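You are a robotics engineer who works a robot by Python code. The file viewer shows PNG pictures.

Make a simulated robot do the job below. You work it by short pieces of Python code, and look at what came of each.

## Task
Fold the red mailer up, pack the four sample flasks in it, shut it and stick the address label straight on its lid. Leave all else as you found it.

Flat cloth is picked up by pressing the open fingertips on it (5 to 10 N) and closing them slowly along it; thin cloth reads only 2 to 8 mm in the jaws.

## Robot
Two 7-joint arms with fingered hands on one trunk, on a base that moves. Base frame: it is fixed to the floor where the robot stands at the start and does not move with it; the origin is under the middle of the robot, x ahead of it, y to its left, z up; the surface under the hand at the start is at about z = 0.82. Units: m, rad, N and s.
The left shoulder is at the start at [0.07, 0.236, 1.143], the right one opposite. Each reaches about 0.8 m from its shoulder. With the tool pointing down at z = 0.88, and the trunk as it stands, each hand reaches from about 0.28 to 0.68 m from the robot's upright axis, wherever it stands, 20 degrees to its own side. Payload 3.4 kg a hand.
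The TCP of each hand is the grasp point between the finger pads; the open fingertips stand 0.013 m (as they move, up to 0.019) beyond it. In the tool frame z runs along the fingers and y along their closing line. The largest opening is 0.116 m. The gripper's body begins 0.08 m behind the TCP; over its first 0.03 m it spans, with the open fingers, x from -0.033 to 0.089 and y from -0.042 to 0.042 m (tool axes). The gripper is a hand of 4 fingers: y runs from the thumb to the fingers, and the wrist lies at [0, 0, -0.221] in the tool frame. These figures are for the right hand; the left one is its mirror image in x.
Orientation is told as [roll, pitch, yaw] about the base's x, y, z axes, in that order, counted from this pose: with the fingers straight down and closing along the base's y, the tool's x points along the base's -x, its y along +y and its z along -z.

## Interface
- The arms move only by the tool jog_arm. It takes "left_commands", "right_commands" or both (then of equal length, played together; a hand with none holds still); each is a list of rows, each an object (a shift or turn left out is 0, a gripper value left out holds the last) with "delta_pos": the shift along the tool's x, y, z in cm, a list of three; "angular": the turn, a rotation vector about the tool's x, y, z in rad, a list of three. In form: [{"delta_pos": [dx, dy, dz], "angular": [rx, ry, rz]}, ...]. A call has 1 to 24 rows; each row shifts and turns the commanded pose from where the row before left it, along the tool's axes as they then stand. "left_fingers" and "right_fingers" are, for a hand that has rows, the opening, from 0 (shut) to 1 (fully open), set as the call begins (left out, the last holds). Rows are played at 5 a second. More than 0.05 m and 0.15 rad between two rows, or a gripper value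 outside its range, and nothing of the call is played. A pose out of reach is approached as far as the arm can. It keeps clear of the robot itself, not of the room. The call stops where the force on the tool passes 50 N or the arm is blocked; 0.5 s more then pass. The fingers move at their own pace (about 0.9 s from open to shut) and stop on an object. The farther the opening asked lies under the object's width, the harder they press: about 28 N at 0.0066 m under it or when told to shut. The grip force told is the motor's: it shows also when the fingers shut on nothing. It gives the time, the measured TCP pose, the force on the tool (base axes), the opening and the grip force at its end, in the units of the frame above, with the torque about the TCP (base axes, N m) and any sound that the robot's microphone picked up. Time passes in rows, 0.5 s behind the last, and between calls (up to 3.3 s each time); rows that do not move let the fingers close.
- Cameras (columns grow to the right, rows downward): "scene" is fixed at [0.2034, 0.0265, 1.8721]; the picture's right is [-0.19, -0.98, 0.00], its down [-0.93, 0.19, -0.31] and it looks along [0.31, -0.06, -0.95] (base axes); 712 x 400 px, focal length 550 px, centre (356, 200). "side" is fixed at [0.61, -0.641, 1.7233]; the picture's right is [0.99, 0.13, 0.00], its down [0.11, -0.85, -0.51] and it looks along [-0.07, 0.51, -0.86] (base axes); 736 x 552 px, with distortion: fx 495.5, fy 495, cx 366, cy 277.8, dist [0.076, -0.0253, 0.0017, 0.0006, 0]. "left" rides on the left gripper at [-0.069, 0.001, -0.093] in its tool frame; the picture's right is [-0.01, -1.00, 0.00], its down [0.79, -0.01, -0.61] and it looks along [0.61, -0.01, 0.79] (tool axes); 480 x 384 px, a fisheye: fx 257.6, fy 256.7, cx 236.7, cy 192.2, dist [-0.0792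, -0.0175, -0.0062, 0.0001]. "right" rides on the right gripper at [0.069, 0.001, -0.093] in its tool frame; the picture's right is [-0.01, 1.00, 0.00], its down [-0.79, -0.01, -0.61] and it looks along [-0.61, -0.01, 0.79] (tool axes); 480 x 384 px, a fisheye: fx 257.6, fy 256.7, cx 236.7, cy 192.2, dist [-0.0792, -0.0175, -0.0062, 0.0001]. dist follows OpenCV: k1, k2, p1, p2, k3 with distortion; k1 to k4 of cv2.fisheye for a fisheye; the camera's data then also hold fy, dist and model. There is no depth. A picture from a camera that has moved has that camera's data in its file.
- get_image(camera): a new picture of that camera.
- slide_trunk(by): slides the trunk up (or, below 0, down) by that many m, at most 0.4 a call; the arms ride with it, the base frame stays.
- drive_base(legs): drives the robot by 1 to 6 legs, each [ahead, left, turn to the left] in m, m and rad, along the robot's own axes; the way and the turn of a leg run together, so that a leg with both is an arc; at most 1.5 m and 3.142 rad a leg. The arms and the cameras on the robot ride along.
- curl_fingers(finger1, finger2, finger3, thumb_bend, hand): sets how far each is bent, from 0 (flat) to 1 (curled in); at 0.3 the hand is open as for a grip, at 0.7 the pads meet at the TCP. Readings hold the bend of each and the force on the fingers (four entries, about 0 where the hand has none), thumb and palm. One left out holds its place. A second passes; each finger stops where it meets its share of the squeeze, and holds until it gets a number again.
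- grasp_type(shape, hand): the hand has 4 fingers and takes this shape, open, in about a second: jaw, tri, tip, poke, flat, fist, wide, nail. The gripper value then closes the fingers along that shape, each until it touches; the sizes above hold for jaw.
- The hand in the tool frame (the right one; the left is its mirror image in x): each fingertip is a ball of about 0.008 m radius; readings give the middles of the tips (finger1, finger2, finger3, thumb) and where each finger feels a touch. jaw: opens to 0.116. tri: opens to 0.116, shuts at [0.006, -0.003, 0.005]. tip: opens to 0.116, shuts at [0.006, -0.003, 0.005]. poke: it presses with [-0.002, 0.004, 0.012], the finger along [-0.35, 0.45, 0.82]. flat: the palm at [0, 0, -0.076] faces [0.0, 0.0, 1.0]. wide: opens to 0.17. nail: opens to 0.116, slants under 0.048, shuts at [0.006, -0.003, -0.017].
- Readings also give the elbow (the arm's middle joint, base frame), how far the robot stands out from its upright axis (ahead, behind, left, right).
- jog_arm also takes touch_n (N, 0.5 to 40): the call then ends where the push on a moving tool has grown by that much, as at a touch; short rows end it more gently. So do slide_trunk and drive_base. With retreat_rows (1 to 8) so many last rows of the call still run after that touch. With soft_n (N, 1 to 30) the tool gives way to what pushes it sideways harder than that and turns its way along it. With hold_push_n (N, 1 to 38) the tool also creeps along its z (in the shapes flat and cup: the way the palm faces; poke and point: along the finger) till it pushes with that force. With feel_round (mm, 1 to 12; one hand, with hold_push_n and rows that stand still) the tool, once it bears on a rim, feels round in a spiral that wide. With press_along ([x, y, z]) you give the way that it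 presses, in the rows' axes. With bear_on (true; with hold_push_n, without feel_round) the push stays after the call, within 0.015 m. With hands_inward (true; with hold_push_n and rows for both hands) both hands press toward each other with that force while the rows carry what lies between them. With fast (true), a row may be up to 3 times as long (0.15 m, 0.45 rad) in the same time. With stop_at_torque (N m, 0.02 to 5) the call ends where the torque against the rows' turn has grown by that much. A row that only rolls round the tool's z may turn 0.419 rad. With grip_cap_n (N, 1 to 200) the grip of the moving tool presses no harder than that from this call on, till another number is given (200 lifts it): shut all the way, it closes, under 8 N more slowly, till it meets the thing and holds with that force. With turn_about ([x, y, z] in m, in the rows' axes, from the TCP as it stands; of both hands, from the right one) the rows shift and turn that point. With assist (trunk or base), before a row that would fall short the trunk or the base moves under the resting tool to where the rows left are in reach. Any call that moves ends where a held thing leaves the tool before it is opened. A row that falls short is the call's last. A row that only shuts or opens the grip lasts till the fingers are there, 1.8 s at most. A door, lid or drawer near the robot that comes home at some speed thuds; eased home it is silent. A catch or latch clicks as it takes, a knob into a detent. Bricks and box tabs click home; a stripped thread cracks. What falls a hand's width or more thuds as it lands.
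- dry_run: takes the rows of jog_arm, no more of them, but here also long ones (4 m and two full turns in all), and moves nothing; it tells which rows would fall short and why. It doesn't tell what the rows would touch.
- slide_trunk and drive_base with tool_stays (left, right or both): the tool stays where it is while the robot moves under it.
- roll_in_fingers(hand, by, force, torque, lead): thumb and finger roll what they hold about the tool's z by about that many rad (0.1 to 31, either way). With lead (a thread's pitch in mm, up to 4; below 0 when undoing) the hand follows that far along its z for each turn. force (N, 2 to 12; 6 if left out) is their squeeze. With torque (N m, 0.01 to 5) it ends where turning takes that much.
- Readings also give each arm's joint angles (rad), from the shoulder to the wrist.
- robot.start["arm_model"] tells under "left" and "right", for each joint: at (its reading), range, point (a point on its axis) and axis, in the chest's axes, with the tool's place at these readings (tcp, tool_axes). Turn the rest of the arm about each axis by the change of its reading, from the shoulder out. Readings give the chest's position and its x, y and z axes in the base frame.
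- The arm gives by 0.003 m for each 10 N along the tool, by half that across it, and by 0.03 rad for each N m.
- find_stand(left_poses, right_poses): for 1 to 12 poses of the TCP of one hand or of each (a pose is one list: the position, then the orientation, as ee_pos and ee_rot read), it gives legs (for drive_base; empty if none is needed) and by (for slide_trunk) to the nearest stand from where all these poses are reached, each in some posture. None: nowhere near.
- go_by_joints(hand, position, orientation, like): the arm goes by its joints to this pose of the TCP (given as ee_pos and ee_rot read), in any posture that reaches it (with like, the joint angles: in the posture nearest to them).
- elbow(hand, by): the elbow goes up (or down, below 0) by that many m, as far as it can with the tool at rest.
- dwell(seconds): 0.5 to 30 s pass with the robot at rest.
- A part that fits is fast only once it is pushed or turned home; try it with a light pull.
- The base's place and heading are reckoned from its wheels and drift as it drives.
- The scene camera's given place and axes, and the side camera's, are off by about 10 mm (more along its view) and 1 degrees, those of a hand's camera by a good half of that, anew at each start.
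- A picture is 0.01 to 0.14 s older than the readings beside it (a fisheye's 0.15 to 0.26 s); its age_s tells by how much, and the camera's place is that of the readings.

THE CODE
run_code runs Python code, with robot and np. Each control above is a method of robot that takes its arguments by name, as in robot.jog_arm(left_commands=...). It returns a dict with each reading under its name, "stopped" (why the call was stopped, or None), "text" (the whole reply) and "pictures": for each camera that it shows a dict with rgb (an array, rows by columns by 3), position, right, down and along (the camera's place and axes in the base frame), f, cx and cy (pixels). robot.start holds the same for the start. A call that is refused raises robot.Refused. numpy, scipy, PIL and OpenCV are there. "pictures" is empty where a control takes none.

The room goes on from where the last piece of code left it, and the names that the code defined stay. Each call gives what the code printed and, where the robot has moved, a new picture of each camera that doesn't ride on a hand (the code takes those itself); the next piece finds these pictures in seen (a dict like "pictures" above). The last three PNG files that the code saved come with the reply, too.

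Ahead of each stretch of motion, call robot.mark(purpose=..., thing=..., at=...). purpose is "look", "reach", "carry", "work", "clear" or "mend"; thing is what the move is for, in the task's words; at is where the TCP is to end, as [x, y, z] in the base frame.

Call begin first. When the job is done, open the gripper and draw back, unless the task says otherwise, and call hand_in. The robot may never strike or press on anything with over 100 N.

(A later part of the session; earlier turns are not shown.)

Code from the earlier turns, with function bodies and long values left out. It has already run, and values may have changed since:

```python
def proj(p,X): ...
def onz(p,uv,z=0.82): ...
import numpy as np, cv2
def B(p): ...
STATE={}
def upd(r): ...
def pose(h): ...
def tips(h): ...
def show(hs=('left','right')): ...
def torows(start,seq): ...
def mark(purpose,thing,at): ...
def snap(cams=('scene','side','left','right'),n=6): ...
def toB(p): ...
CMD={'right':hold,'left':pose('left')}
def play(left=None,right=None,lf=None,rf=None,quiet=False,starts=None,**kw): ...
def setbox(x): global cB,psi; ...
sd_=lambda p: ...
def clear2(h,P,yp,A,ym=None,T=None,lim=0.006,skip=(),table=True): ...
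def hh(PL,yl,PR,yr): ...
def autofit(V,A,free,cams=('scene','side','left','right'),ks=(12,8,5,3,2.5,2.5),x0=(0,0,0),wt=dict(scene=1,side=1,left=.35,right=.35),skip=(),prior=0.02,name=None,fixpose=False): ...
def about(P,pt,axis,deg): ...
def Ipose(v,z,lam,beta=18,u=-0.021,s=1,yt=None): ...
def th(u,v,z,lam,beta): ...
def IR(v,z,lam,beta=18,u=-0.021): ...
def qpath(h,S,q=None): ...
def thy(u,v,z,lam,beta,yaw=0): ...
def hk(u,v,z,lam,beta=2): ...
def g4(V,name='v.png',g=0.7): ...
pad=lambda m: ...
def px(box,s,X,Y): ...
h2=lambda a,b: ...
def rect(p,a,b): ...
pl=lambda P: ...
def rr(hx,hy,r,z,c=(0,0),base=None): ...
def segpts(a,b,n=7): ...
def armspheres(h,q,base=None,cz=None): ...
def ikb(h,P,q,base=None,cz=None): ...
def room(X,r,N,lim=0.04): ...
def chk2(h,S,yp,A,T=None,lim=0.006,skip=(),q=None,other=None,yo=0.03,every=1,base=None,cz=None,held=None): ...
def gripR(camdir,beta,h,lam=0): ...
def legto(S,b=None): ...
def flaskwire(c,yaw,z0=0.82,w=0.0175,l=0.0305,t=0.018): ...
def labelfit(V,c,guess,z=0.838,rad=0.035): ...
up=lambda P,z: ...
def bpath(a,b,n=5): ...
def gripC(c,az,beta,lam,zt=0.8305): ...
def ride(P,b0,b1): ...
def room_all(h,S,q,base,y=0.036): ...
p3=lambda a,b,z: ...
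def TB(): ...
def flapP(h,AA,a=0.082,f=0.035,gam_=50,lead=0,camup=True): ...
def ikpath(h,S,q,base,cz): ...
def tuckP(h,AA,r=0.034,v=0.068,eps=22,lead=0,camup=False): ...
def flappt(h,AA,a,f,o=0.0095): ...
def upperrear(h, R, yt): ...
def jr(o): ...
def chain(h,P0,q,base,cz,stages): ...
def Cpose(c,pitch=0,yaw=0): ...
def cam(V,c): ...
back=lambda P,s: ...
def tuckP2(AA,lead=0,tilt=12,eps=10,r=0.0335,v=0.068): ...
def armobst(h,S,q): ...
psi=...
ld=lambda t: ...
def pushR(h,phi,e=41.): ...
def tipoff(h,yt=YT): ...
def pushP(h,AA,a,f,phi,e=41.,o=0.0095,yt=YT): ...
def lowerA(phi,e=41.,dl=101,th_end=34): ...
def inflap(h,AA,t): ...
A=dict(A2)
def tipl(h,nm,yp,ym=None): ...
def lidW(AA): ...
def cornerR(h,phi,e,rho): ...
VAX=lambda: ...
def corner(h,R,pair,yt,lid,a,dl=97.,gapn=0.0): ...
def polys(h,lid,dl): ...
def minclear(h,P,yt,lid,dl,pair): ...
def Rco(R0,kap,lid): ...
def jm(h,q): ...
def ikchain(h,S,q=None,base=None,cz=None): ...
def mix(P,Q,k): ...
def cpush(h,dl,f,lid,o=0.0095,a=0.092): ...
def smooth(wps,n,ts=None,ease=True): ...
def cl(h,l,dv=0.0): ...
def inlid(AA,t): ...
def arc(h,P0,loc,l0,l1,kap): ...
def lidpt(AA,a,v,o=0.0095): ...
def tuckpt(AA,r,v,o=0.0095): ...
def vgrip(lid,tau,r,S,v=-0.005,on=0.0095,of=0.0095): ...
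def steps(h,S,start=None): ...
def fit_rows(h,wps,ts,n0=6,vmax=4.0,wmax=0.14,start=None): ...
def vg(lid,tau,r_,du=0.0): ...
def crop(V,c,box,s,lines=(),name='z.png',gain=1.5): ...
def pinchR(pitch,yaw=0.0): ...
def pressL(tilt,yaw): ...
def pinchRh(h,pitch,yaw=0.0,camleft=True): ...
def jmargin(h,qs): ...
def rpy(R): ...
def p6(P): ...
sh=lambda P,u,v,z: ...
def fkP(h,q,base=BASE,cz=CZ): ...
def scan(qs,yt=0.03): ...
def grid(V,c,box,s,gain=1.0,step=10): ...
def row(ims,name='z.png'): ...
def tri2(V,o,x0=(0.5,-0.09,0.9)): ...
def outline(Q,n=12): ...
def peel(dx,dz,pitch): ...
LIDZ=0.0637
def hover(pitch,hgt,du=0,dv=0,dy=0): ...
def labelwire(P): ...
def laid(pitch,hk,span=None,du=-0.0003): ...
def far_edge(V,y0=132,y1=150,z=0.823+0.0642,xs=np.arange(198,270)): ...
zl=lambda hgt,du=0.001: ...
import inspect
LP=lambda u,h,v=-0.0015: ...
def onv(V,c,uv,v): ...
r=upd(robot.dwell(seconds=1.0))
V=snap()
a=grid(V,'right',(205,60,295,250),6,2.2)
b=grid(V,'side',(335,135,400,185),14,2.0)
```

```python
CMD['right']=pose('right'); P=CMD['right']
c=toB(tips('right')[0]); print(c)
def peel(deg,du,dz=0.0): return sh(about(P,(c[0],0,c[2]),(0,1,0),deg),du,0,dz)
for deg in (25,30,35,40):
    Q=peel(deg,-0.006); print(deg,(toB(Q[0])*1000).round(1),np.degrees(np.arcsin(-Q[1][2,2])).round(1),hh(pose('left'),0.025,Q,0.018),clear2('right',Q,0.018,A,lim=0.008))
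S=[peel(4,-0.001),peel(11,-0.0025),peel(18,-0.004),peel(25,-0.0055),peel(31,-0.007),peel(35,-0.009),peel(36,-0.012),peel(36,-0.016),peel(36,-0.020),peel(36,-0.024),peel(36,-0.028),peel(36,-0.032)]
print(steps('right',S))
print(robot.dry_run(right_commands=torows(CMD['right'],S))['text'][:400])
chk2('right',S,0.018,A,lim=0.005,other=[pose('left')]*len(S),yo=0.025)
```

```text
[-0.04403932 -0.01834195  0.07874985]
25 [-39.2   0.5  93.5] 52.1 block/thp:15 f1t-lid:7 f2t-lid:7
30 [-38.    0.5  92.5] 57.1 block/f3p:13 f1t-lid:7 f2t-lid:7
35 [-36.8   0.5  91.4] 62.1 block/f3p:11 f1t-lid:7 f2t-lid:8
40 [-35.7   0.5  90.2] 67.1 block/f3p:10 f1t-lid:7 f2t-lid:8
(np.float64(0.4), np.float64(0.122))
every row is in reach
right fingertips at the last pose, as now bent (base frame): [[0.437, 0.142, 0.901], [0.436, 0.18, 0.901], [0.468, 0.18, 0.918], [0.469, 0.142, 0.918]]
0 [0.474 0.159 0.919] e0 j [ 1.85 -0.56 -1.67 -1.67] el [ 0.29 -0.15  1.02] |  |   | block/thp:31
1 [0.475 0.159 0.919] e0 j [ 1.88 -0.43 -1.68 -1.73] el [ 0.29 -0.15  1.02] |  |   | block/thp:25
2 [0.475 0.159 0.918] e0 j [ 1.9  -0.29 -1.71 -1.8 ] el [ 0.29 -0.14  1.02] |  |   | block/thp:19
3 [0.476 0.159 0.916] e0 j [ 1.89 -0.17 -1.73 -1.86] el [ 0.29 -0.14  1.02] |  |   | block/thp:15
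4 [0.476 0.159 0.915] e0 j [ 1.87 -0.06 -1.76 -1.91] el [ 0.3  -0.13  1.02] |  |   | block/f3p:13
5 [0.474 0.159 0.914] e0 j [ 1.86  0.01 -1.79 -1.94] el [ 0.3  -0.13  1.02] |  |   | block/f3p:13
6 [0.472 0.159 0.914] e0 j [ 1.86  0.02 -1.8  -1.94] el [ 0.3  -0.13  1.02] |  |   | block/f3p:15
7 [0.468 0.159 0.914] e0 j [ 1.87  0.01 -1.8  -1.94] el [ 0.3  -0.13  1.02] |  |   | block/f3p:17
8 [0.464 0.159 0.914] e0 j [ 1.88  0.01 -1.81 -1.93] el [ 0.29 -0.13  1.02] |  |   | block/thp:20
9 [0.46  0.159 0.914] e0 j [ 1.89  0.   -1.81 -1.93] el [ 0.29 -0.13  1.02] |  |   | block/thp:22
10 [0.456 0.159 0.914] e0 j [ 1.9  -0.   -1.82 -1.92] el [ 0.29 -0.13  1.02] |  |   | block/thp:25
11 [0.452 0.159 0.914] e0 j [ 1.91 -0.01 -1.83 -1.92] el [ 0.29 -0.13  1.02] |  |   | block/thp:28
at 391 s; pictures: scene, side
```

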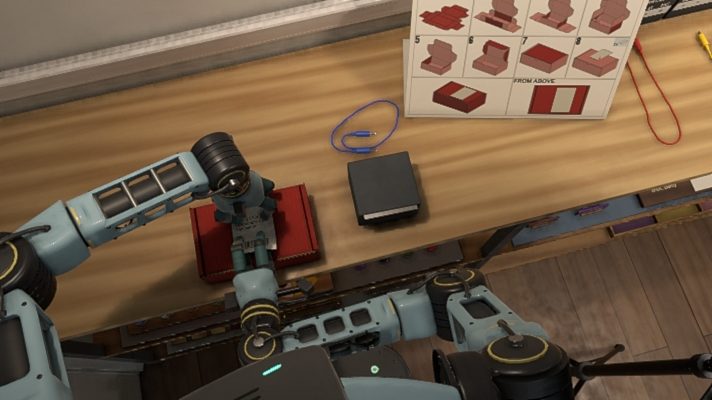

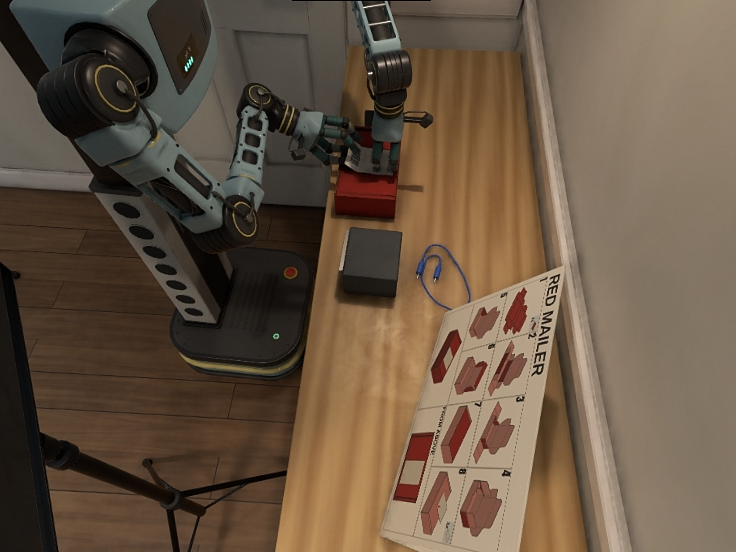

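```python
mark('mend','address label',S[-1][0])
r=play(right=S,touch_n=8,quiet=True)
show(('left','right')); print(STATE['right_fingertips']); print((np.array([toB(t) for t in tips('right')])*1000).round(1))
V=snap(); g4(V); row([grid(V,'side',(310,110,420,220),8,1.5)],'b.png')
```

```text
t 393.8 stopped None base [0.0986, 0.0973, -0.003] chest [0.098, 0.0955, 1.2641]
  left pos [0.5537, 0.161, 0.9013] rot [0.001, -0.006, 0.002] F [0.0, 1.6, 8.8] M [-0.06, -0.21, 0.03] gap 0.0336 gf 0.1 ff [3.2, 0.0, 0.0, 0.0, 6.6, 0.0]
     q [1.333, 0.44, -1.71, 1.6, -1.805, 1.34, -0.367] elbow [0.4163, 0.4234, 1.2002]
  right pos [0.4505, 0.1618, 0.915] rot [-0.47, -0.01, 1.595] F [-0.2, -0.4, -0.2] M [-0.04, -0.02, 0.04] gap 0.0206 gf 0.1 ff [0.0, 0.1, 0.1, 0.0, 0.1, 0.1]
     q [0.433, 0.058, -1.251, 1.918, -0.01, -1.833, -1.908] elbow [0.2901, -0.1315, 1.0187]
  > left_touch: [[-0.0165, 0.027, 0.0126], -, -, [-0.0169, -0.0263, 0.0126]]
  > right joints allow a turn about the tool's z of: [1.222, -2.094]
[[0.0187, 0.0178, 0.0047], [-0.0188, 0.0181, 0.0052], [-0.0185, -0.0183, 0.0034], [0.019, -0.0179, 0.0036]]
[[-77.2 -15.6  79.6]
 [-77.8  21.9  79.4]
 [-46.2  21.9  97.4]
 [-45.8 -15.6  96.7]]
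at 394 s; pictures: scene, side, v.png, b.png
```

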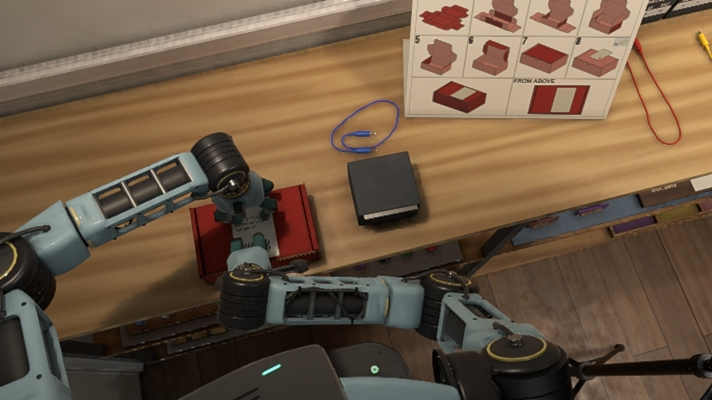

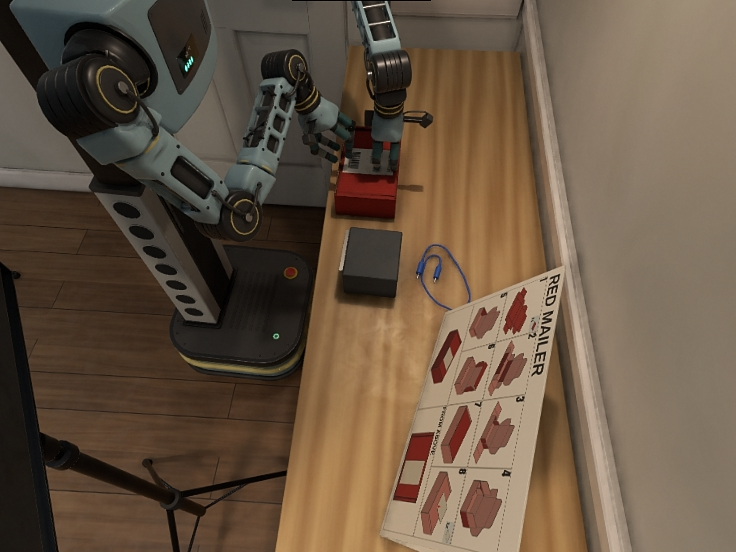

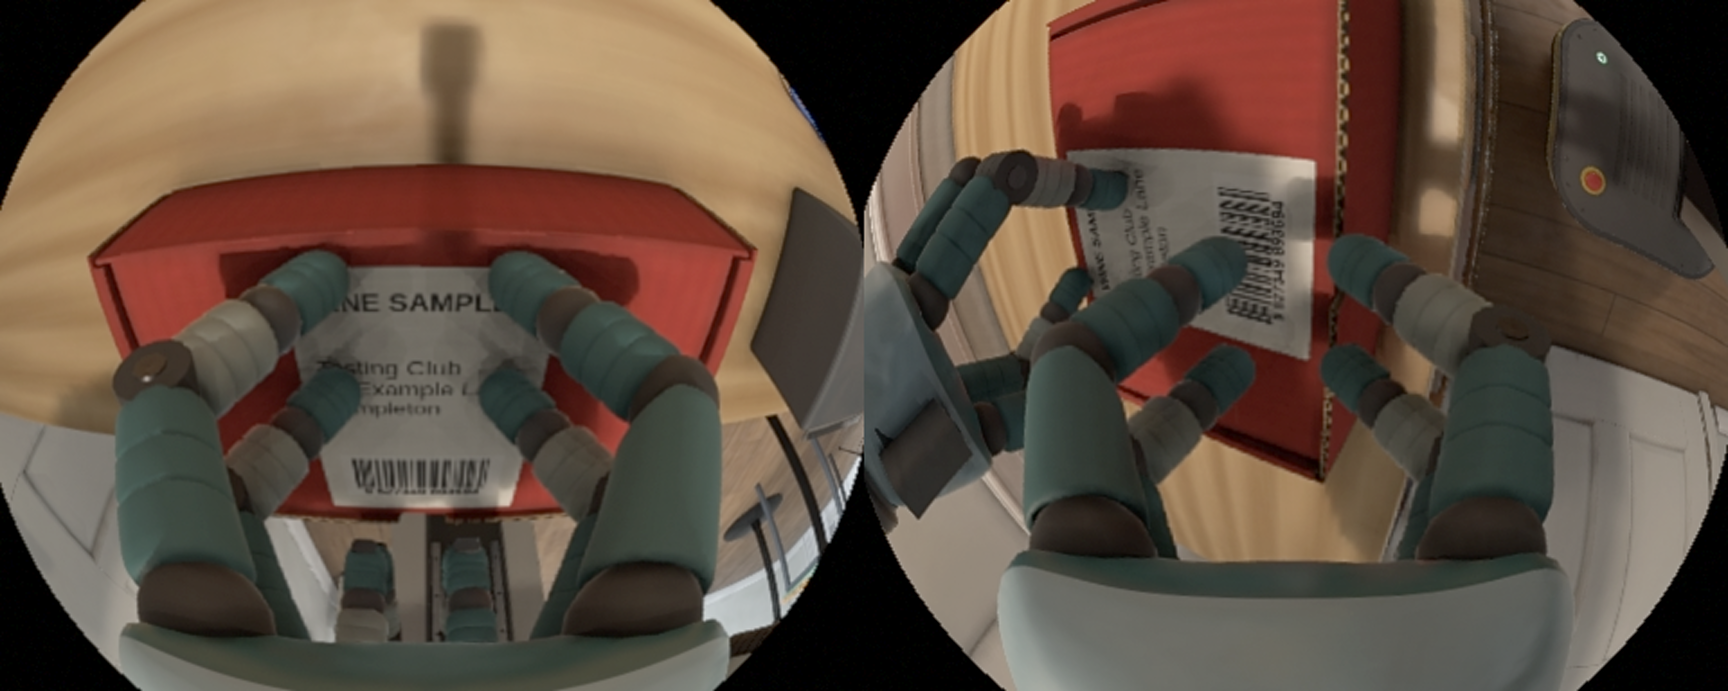

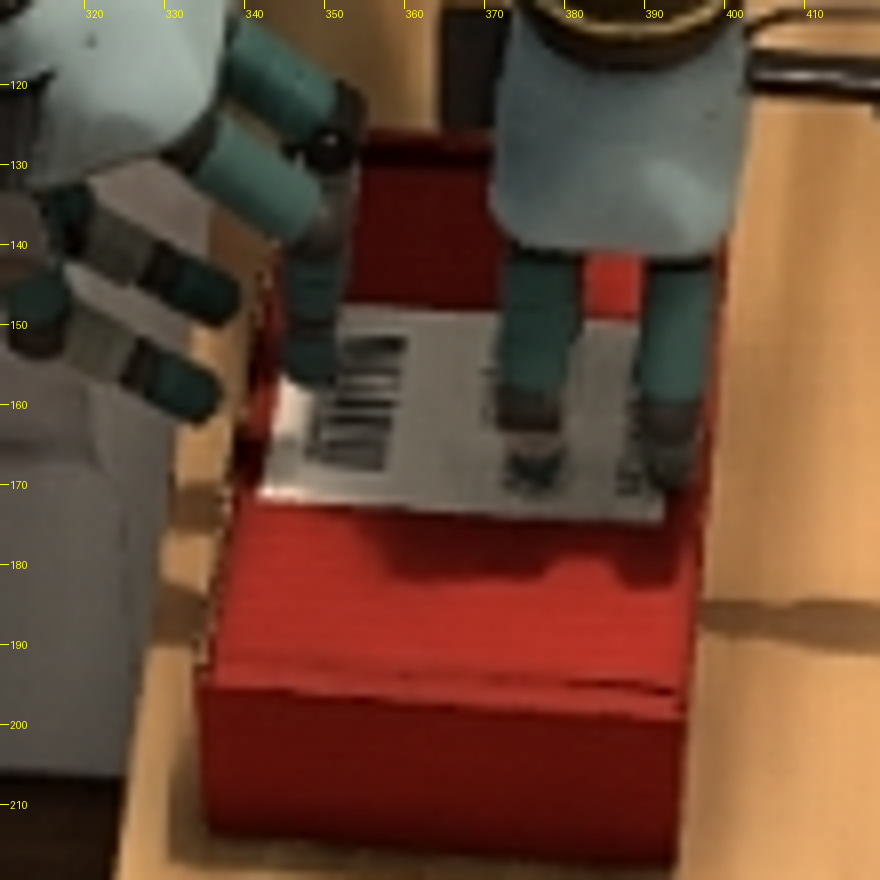

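```python
print((np.array([toB(t) for t in tips('left')])*1000).round(1), STATE['left_fingertips'])
a=grid(V,'right',(100,60,290,280),5,1.6); b=grid(V,'left',(150,120,330,310),5,1.8); row([a,b],'a.png')
x2,T,A2=autofit(V,A,[],x0=np.zeros(3),name='b.png')
for c_,uv in [('right',(250.5,88.5)),('right',(247.5,199.5)),('right',(113.5,83.5)),('left',(185,281)),('left',(283.5,281.5))]:
    print(c_,uv,(toB(onz(cam(V,c_),uv,0.823+0.0645))*1000).round(1))
```

```text
[[ 58.6  26.1  74.9]
 [ 20.5  27.1  74. ]
 [ 19.9 -23.3  74.2]
 [ 58.  -22.1  75. ]] [[-0.0189, 0.0248, 0.0035], [0.0192, 0.0255, 0.0042], [0.0194, -0.0249, 0.004], [-0.0187, -0.0234, 0.0034]]
pose [-0.0008 -0.0006  0.0151] {} n 1037 med 0.59
right (250.5, 88.5) [-61.  -37.6  64.5]
right (247.5, 199.5) [-61.6  35.9  64.5]
right (113.5, 83.5) [ 53.5 -35.8  64.5]
left (185, 281) [-54.4  35.   64.5]
left (283.5, 281.5) [-55.1 -39.6  64.5]
at 394 s; pictures: a.png, b.png, h_b.png
```

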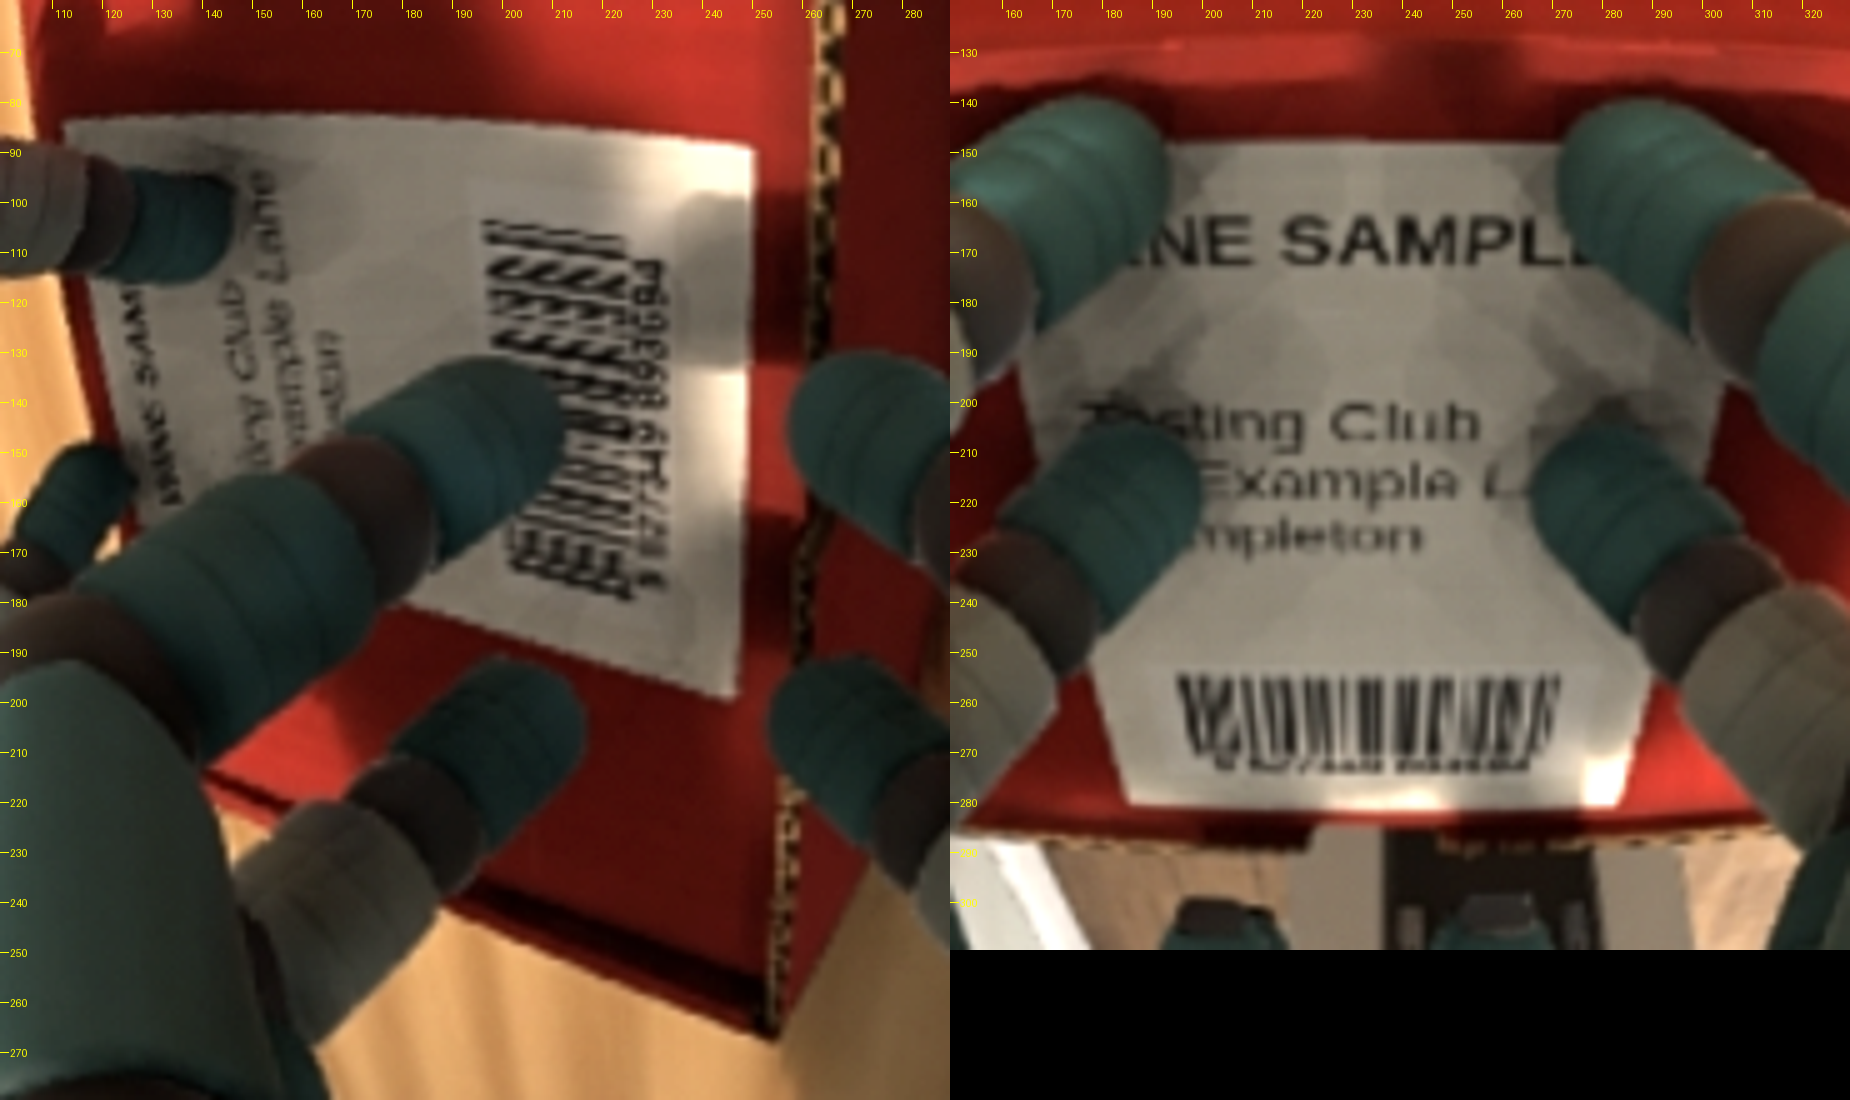

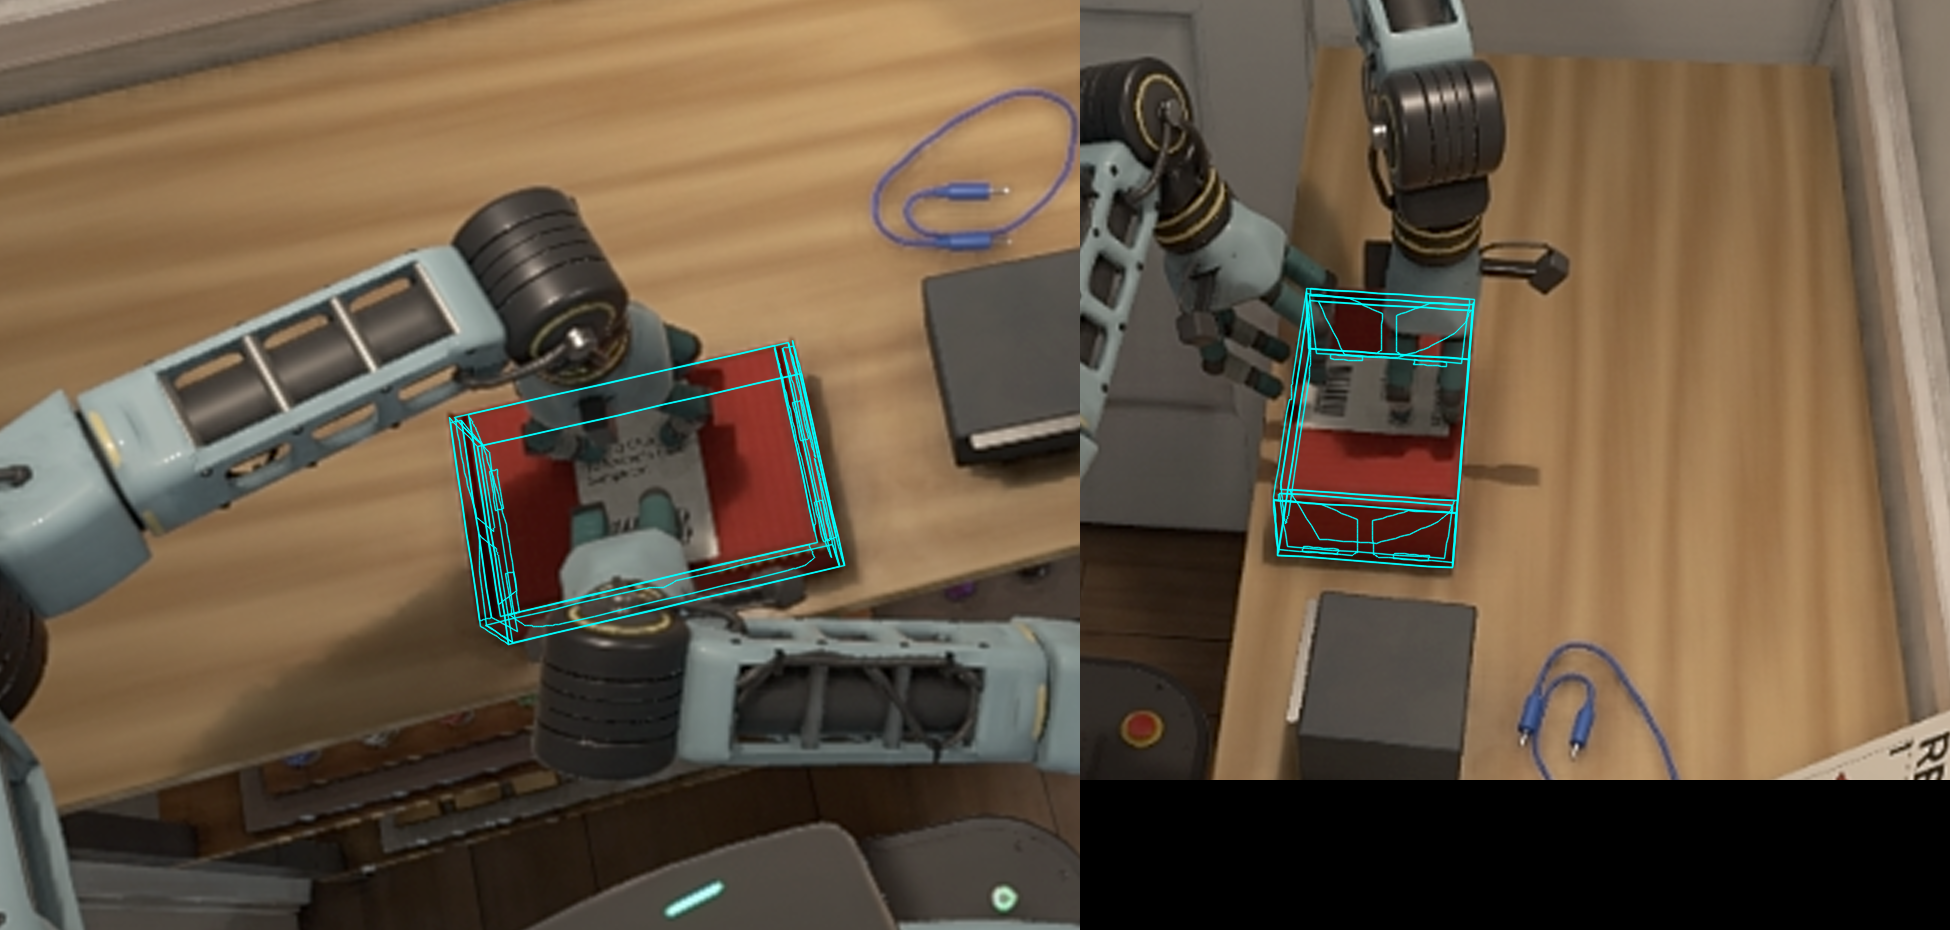

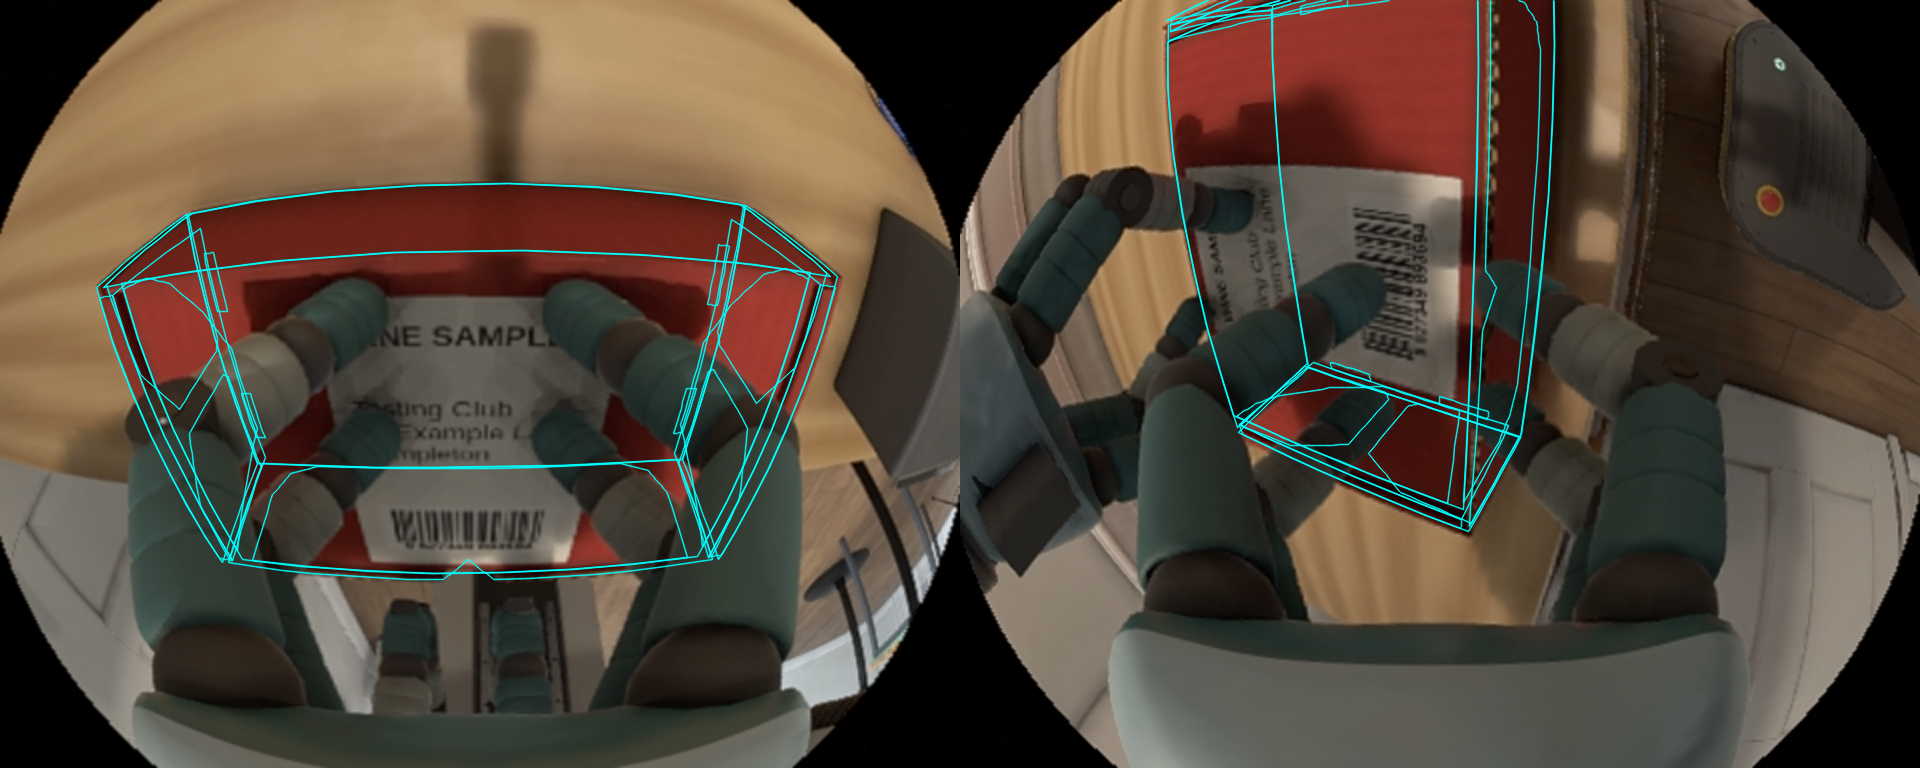

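```python
setbox(np.array([-0.0008,-0.0006,0.008]))
CMD['left']=pose('left'); CMD['right']=pose('right')
RL=pressL(2.0,psi)
zs=lambda u: 0.0661+(u-0.0275)*0.03          # label top above table
LP=lambda u,h,v=-0.001:(B([u,v,zs(u)+0.013+h]),RL)
P=CMD['right']; Q=(np.array([0.415,-0.05,1.02]),pinchRh('right',60,0.35,False))
SR=smooth([P,(P[0]+[-0.022,-0.018,0.028],mix(P,Q,0.15)[1]),(P[0]+[-0.034,-0.11,0.08],mix(P,Q,0.55)[1]),Q],10,[0,0.2,0.6,1])
L0=CMD['left']
SL=[up(L0,0.002),up(mix(L0,LP(0.0275,0.0),0.1),0.005)]+[up(mix(L0,LP(0.0275,0.0),k),0.006) for k in (0.3,0.55,0.8,0.95,1,1,1,1)]
print(steps('right',SR),steps('left',SL))
print(robot.dry_run(left_commands=torows(CMD['left'],SL),right_commands=torows(CMD['right'],SR))['text'][:500])
for i,t in enumerate(np.arange(0.2,1.3,0.1)):
    yo=min(0.066,0.018+0.064*t); k=max(0,(t-0.3)/0.2); j=int(k); 
    Pr=mix(([P]+SR)[j],([P]+SR)[j+1],k-j); Pl=mix(([L0]+SL)[j],([L0]+SL)[j+1],k-j)
    print(round(t,1),hh(Pl,0.025,Pr,yo),clear2('right',Pr,yo,A,lim=0.008))
chk2('right',SR,0.066,A,lim=0.005,every=3)
```

```text
box [0.5135 0.1586 0.823 ] 0.0168
(np.float64(3.66), np.float64(0.046)) (np.float64(0.33), np.float64(0.008))
right hand would fall short: row 6, 7, 8, 9, 10 (row 6: joint 4, 6 at its end (1 is at the shoulder); short by 0.006 m and 0.0 rad; the last pose is in reach with the trunk moved by 0.15 m; with assist the robot looks for a place from which the rows are in reach)
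left fingertips at the last pose, as now bent (base frame): [[0.56, 0.183, 0.901], [0.522, 0.182, 0.9], [0.523, 0.132, 0.9], [0.56, 0.134, 0.901]]
right fingertips at the last pose, as now bent (base frame): [[0.409, -0.073, 1.005], [0.
0.2 block/thp:22 
0.3 block/thp:21 
0.4 block/thp:23 
0.5 block/thp:26 
0.6 block/f3d:26 
0.7 block/f3d:23 
0.8 block/f3d:18 
0.9 block/f3t:17 
1.0 block/f3t:11 
1.1 block/f3t:11 
1.2 block/f3t:19 
0 [0.443 0.158 0.924] e0 j [ 1.96 -0.01 -1.86 -1.92] el [ 0.29 -0.13  1.02] |  |  
3 [0.419 0.111 0.968] e0 j [ 2.26  0.05 -1.98 -1.99] el [ 0.29 -0.17  1.02] |  |  
6 [0.416 0.013 1.007] e26 j [ 2.5   0.41 -1.99 -2.07] el [ 0.31 -0.26  1.06] |  |  
9 [ 0.415 -0.05   1.02 ] e56 j [ 2.5   0.9  -1.73 -2.19] el [ 0.3  -0.34  1.13] |  |
at 394 s; pictures: scene, side
```

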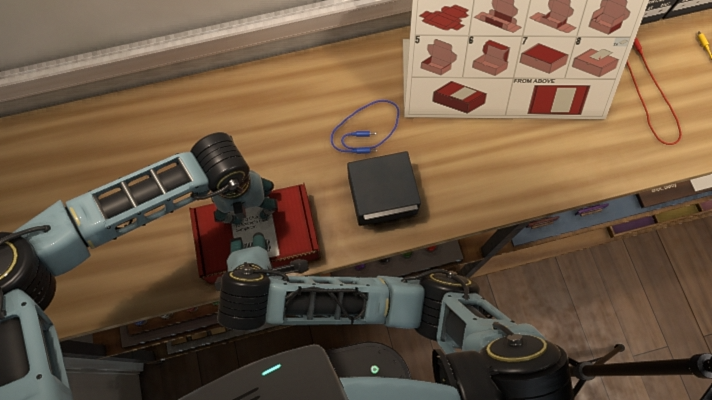

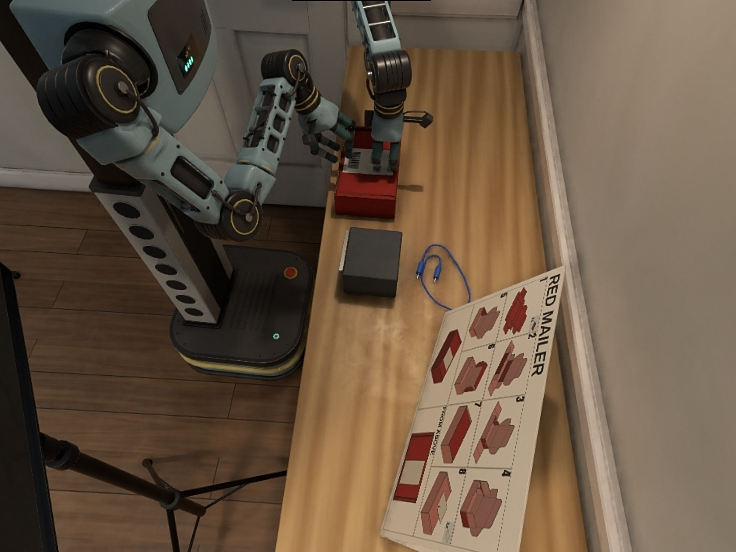

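```python
best=[]
for pos,pit,yw in [((0.43,-0.06,0.97),55,0.7),((0.43,-0.10,0.97),50,0.8),((0.44,-0.12,0.98),45,0.9),((0.42,-0.12,0.96),55,0.9),((0.44,-0.08,0.98),60,0.9),((0.45,-0.10,0.99),60,0.6)]:
    Q=(np.array(pos),pinchRh('right',pit,yw,False))
    S_=smooth([P,(P[0]+[-0.026,-0.020,0.016],mix(P,Q,0.15)[1]),(0.42*P[0]+0.58*Q[0]+[-0.018,0,0.006],mix(P,Q,0.6)[1]),Q],11,[0,0.2,0.6,1])
    t=robot.dry_run(right_commands=torows(CMD['right'],S_))['text']
    print(pos,pit,yw,steps('right',S_),t[:170].replace('\n',' '))
```

```text
(0.43, -0.06, 0.97) 55 0.7 (np.float64(3.61), np.float64(0.096)) right hand would fall short: row 7, 8, 9, 10, 11 (row 7: joint 4 at its end (1 is at the shoulder); short by 0.028 m and 0.07 rad; the last pose is in reach with the trun
(0.43, -0.1, 0.97) 50 0.8 (np.float64(4.41), np.float64(0.112)) right hand would fall short: row 6, 7, 8, 9, 10, 11 (row 6: joint 4 at its end (1 is at the shoulder); short by 0.02 m and 0.052 rad; the last pose is in reach with the t
(0.44, -0.12, 0.98) 45 0.9 (np.float64(4.85), np.float64(0.129)) right hand would fall short: row 6, 7, 8, 9, 10, 11 (row 6: joint 4 at its end (1 is at the shoulder); short by 0.035 m and 0.087 rad; another posture of the arm reaches 
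(0.42, -0.12, 0.96) 55 0.9 (np.float64(4.78), np.float64(0.123)) right hand would fall short: row 6, 7, 8, 9, 10, 11 (row 6: joint 4 at its end (1 is at the shoulder); short by 0.024 m and 0.07 rad; the last pose is in reach with the t
(0.44, -0.08, 0.98) 60 0.9 (np.float64(4.06), np.float64(0.122)) right hand would fall short: row 7, 8, 9, 10, 11 (row 7: joint 4 at its end (1 is at the shoulder); short by 0.033 m and 0.105 rad; the last pose is in reach with the tru
(0.45, -0.1, 0.99) 60 0.6 (np.float64(4.51), np.float64(0.08)) right hand would fall short: row 7, 8, 9, 10, 11 (row 7: joint 4 at its end (1 is at the shoulder); short by 0.039 m and 0.07 rad; the last pose is in reach with the trun
at 394 s; pictures: scene, side
```

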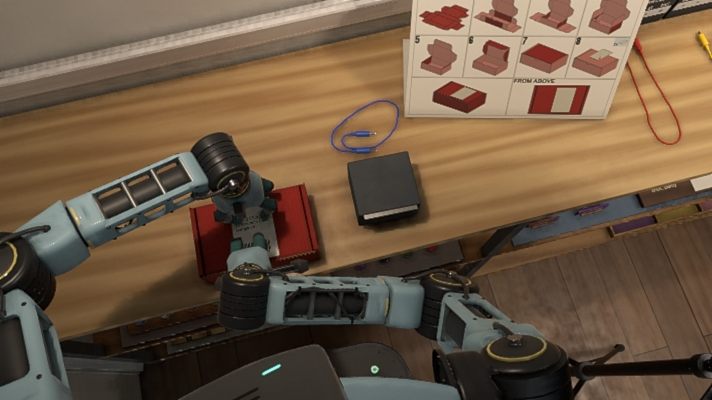

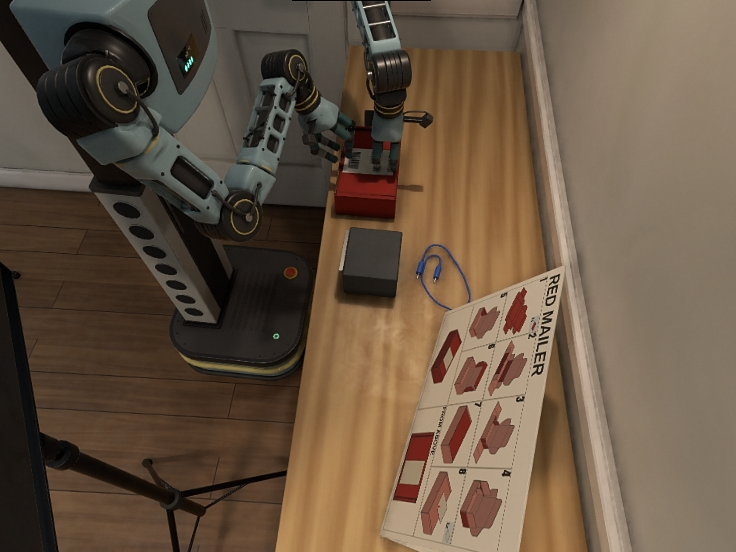

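```python
cands={}
for pos,pit,yw in [((0.52,-0.08,1.02),63,0.0),((0.53,-0.09,1.01),70,0.1),((0.50,-0.08,1.01),78,0.1),((0.49,-0.07,1.0),80,0.0)]:
    Q=(np.array(pos),pinchRh('right',pit,yw,False))
    S_=smooth([P,(P[0]+[-0.018,-0.025,0.012],mix(P,Q,0.1)[1]),(P[0]+[-0.003,-0.13,0.055],mix(P,Q,0.55)[1]),Q],10,[0,0.2,0.58,1])
    t=robot.dry_run(right_commands=torows(CMD['right'],S_))['text']; cands[(pos,pit)]=S_
    print(pos,pit,yw,steps('right',S_),t[:170].replace('\n',' '))
    out=[]
    for t in np.arange(0.2,2.2,0.15):
        yo=min(0.058,0.018+0.064*t); k=max(0,(t-0.3)/0.2); j=int(k)
        Pr=mix(([P]+S_)[j],([P]+S_)[j+1],k-j); Pl=mix(([L0]+SL)[j],([L0]+SL)[j+1],k-j)
        out.append(hh(Pl,0.025,Pr,yo).split(':')[-1]+clear2('right',Pr,yo,A,lim=0.008))
    print('   ',out, hh(LP(-0.0295,0),0.031,Q,0.066))
    chk2('right',S_,0.06,A,lim=0.005,every=3)
```

```text
(0.52, -0.08, 1.02) 63 0.0 (np.float64(4.41), np.float64(0.004)) every row is in reach right fingertips at the last pose, as now bent (base frame): [[0.507, -0.1, 1.006], [0.507, -0.062, 1.006], [0.538, -0.062, 1.023], [0.538, -0.1, 1.
    ['22', '22', '26', '26', '27', '27', '25', '33', '54', '79', '100', '107', '116', '125'] wrist/block:125
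0 [0.444 0.156 0.918] e0 j [ 1.94 -0.01 -1.85 -1.91] el [ 0.29 -0.13  1.02] |  |  
3 [0.431 0.095 0.944] e0 j [ 2.21  0.03 -1.94 -1.93] el [ 0.28 -0.18  1.02] |  |  
6 [ 0.472 -0.015  0.99 ] e0 j [ 2.44  0.31 -1.93 -2.09] el [ 0.27 -0.27  1.05] |  |  
9 [ 0.52 -0.08  1.02] e0 j [ 2.39  0.55 -1.86 -2.23] el [ 0.27 -0.31  1.07] |  |  
(0.53, -0.09, 1.01) 70 0.1 (np.float64(4.51), np.float64(0.024)) every row is in reach right fingertips at the last pose, as now bent (base frame): [[0.517, -0.111, 0.997], [0.513, -0.073, 0.997], [0.547, -0.07, 1.011], [0.55, -0.108, 
    ['22', '22', '26', '26', '26', '26', '25', '31', '51', '76', '99', '109', '121', '132'] wrist/block:139
0 [0.444 0.156 0.918] e0 j [ 1.94 -0.01 -1.85 -1.91] el [ 0.29 -0.13  1.02] |  |  
3 [0.431 0.095 0.945] e0 j [ 2.21  0.07 -1.95 -1.97] el [ 0.28 -0.18  1.02] |  |  
6 [ 0.475 -0.018  0.988] e0 j [ 2.4   0.45 -1.94 -2.19] el [ 0.28 -0.27  1.05] |  |  
9 [ 0.53 -0.09  1.01] e0 j [ 2.27  0.7  -1.87 -2.4 ] el [ 0.28 -0.3   1.07] |  |  
(0.5, -0.08, 1.01) 78 0.1 (np.float64(4.3), np.float64(0.045)) every row is in reach right fingertips at the last pose, as now bent (base frame): [[0.486, -0.101, 1.0], [0.482, -0.064, 1.0], [0.517, -0.06, 1.008], [0.521, -0.098, 1.0
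    ['22', '22', '26', '26', '26', '26', '23', '28', '48', '73', '94', '104', '115', '125'] wrist/block:127
0 [0.444 0.156 0.918] e0 j [ 1.94 -0.   -1.85 -1.91] el [ 0.29 -0.13  1.02] |  |  
3 [0.432 0.095 0.945] e0 j [ 2.19  0.12 -1.96 -1.98] el [ 0.28 -0.18  1.02] |  |  
6 [ 0.466 -0.015  0.988] e0 j [ 2.35  0.6  -1.99 -2.12] el [ 0.3  -0.27  1.06] |  |  
9 [ 0.5  -0.08  1.01] e0 j [ 2.27  0.83 -1.99 -2.3 ] el [ 0.29 -0.3   1.08] |  |  
(0.49, -0.07, 1.0) 80 0.0 (np.float64(4.23), np.float64(0.049)) every row is in reach right fingertips at the last pose, as now bent (base frame): [[0.473, -0.09, 0.99], [0.473, -0.052, 0.99], [0.509, -0.052, 0.997], [0.509, -0.09, 0.
    ['22', '22', '26', '26', '26', '25', '22', '29', '50', '74', '90', '99', '108', '117'] wrist/block:115
0 [0.444 0.156 0.918] e0 j [ 1.94 -0.01 -1.85 -1.91] el [ 0.29 -0.13  1.02] |  |  
3 [0.433 0.094 0.945] e0 j [ 2.19  0.12 -1.98 -1.97] el [ 0.28 -0.17  1.02] |  |  
6 [ 0.464 -0.012  0.985] e0 j [ 2.33  0.65 -1.99 -1.99] el [ 0.31 -0.27  1.06] |  |  
9 [ 0.49 -0.07  1.  ] e0 j [ 2.26  0.85 -1.99 -2.14] el [ 0.3  -0.3   1.09] |  |
at 394 s; pictures: scene, side
```

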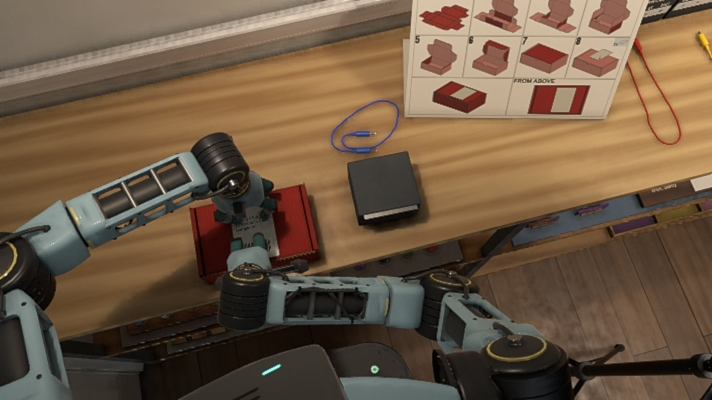

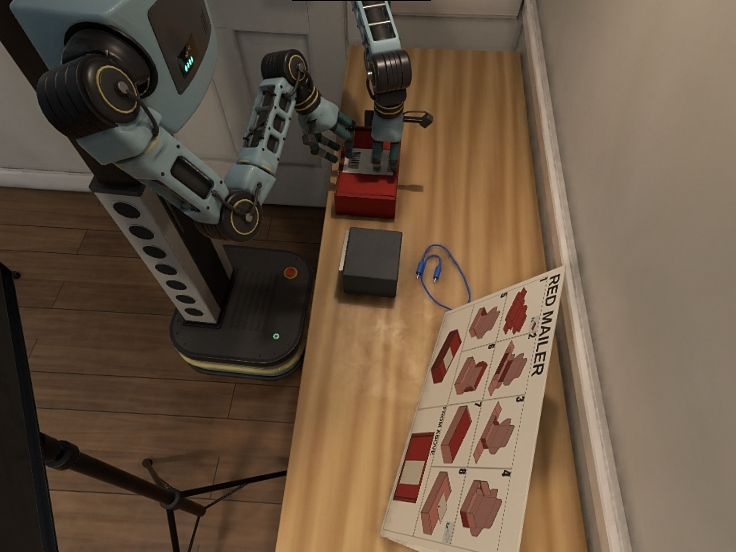

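```python
SR=cands[((0.52,-0.08,1.02),63)]
T1=LP(0.0275,0.0)
SL=[up(L0,0.003),up(L0,0.006)]+[up(mix(L0,T1,k),0.007) for k in (0.05,0.2,0.4,0.6,0.8,0.95,1,1)]
mark('clear','address label',SR[-1][0])
r=play(left=SL,right=SR,rf=0.9)
print((toB(pose('left')[0])*1000).round(1),(toB(CMD['left'][0])*1000).round(1)); print((np.array([toB(t) for t in tips('left')])*1000).round(1))
V=snap(); g4(V)
```

```text
10 rows
t 397.2 stopped None base [0.0986, 0.0973, -0.003] chest [0.1, 0.0958, 1.2629]
  left pos [0.541, 0.157, 0.9053] rot [0.0, -0.03, 0.021] F [-1.1, -0.8, -0.1] M [-0.04, -0.04, -0.03] gap 0.0342 gf 0.1 ff [0.0, 0.0, 0.0, 0.0, 0.0, 0.0]
     q [1.34, 0.464, -1.716, 1.684, -1.84, 1.342, -0.286] elbow [0.4152, 0.4315, 1.2006]
  right pos [0.5192, -0.0798, 1.0197] rot [-0.47, 0.0, 1.57] F [-1.1, 0.3, -0.3] M [0.0, 0.01, 0.02] gap 0.1053 gf 0.1 ff [0.0, 0.0, 0.1, 0.1, 0.1, 0.1]
     q [0.407, 0.712, -0.578, 2.41, 0.564, -1.862, -2.218] elbow [0.2741, -0.3067, 1.0725]
  > left joints allow a turn about the tool's z of: [2.618, -3.84]
  > right joints allow a turn about the tool's z of: [5.585, -1.047]
[27.5 -2.1 82.3] [27.5 -1.  86.1]
[[ 46.8  23.9  77. ]
 [  8.3  23.4  77.5]
 [  8.4 -27.   77.7]
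 [ 46.5 -27.4  77.4]]
at 397 s; pictures: scene, side, v.png
```

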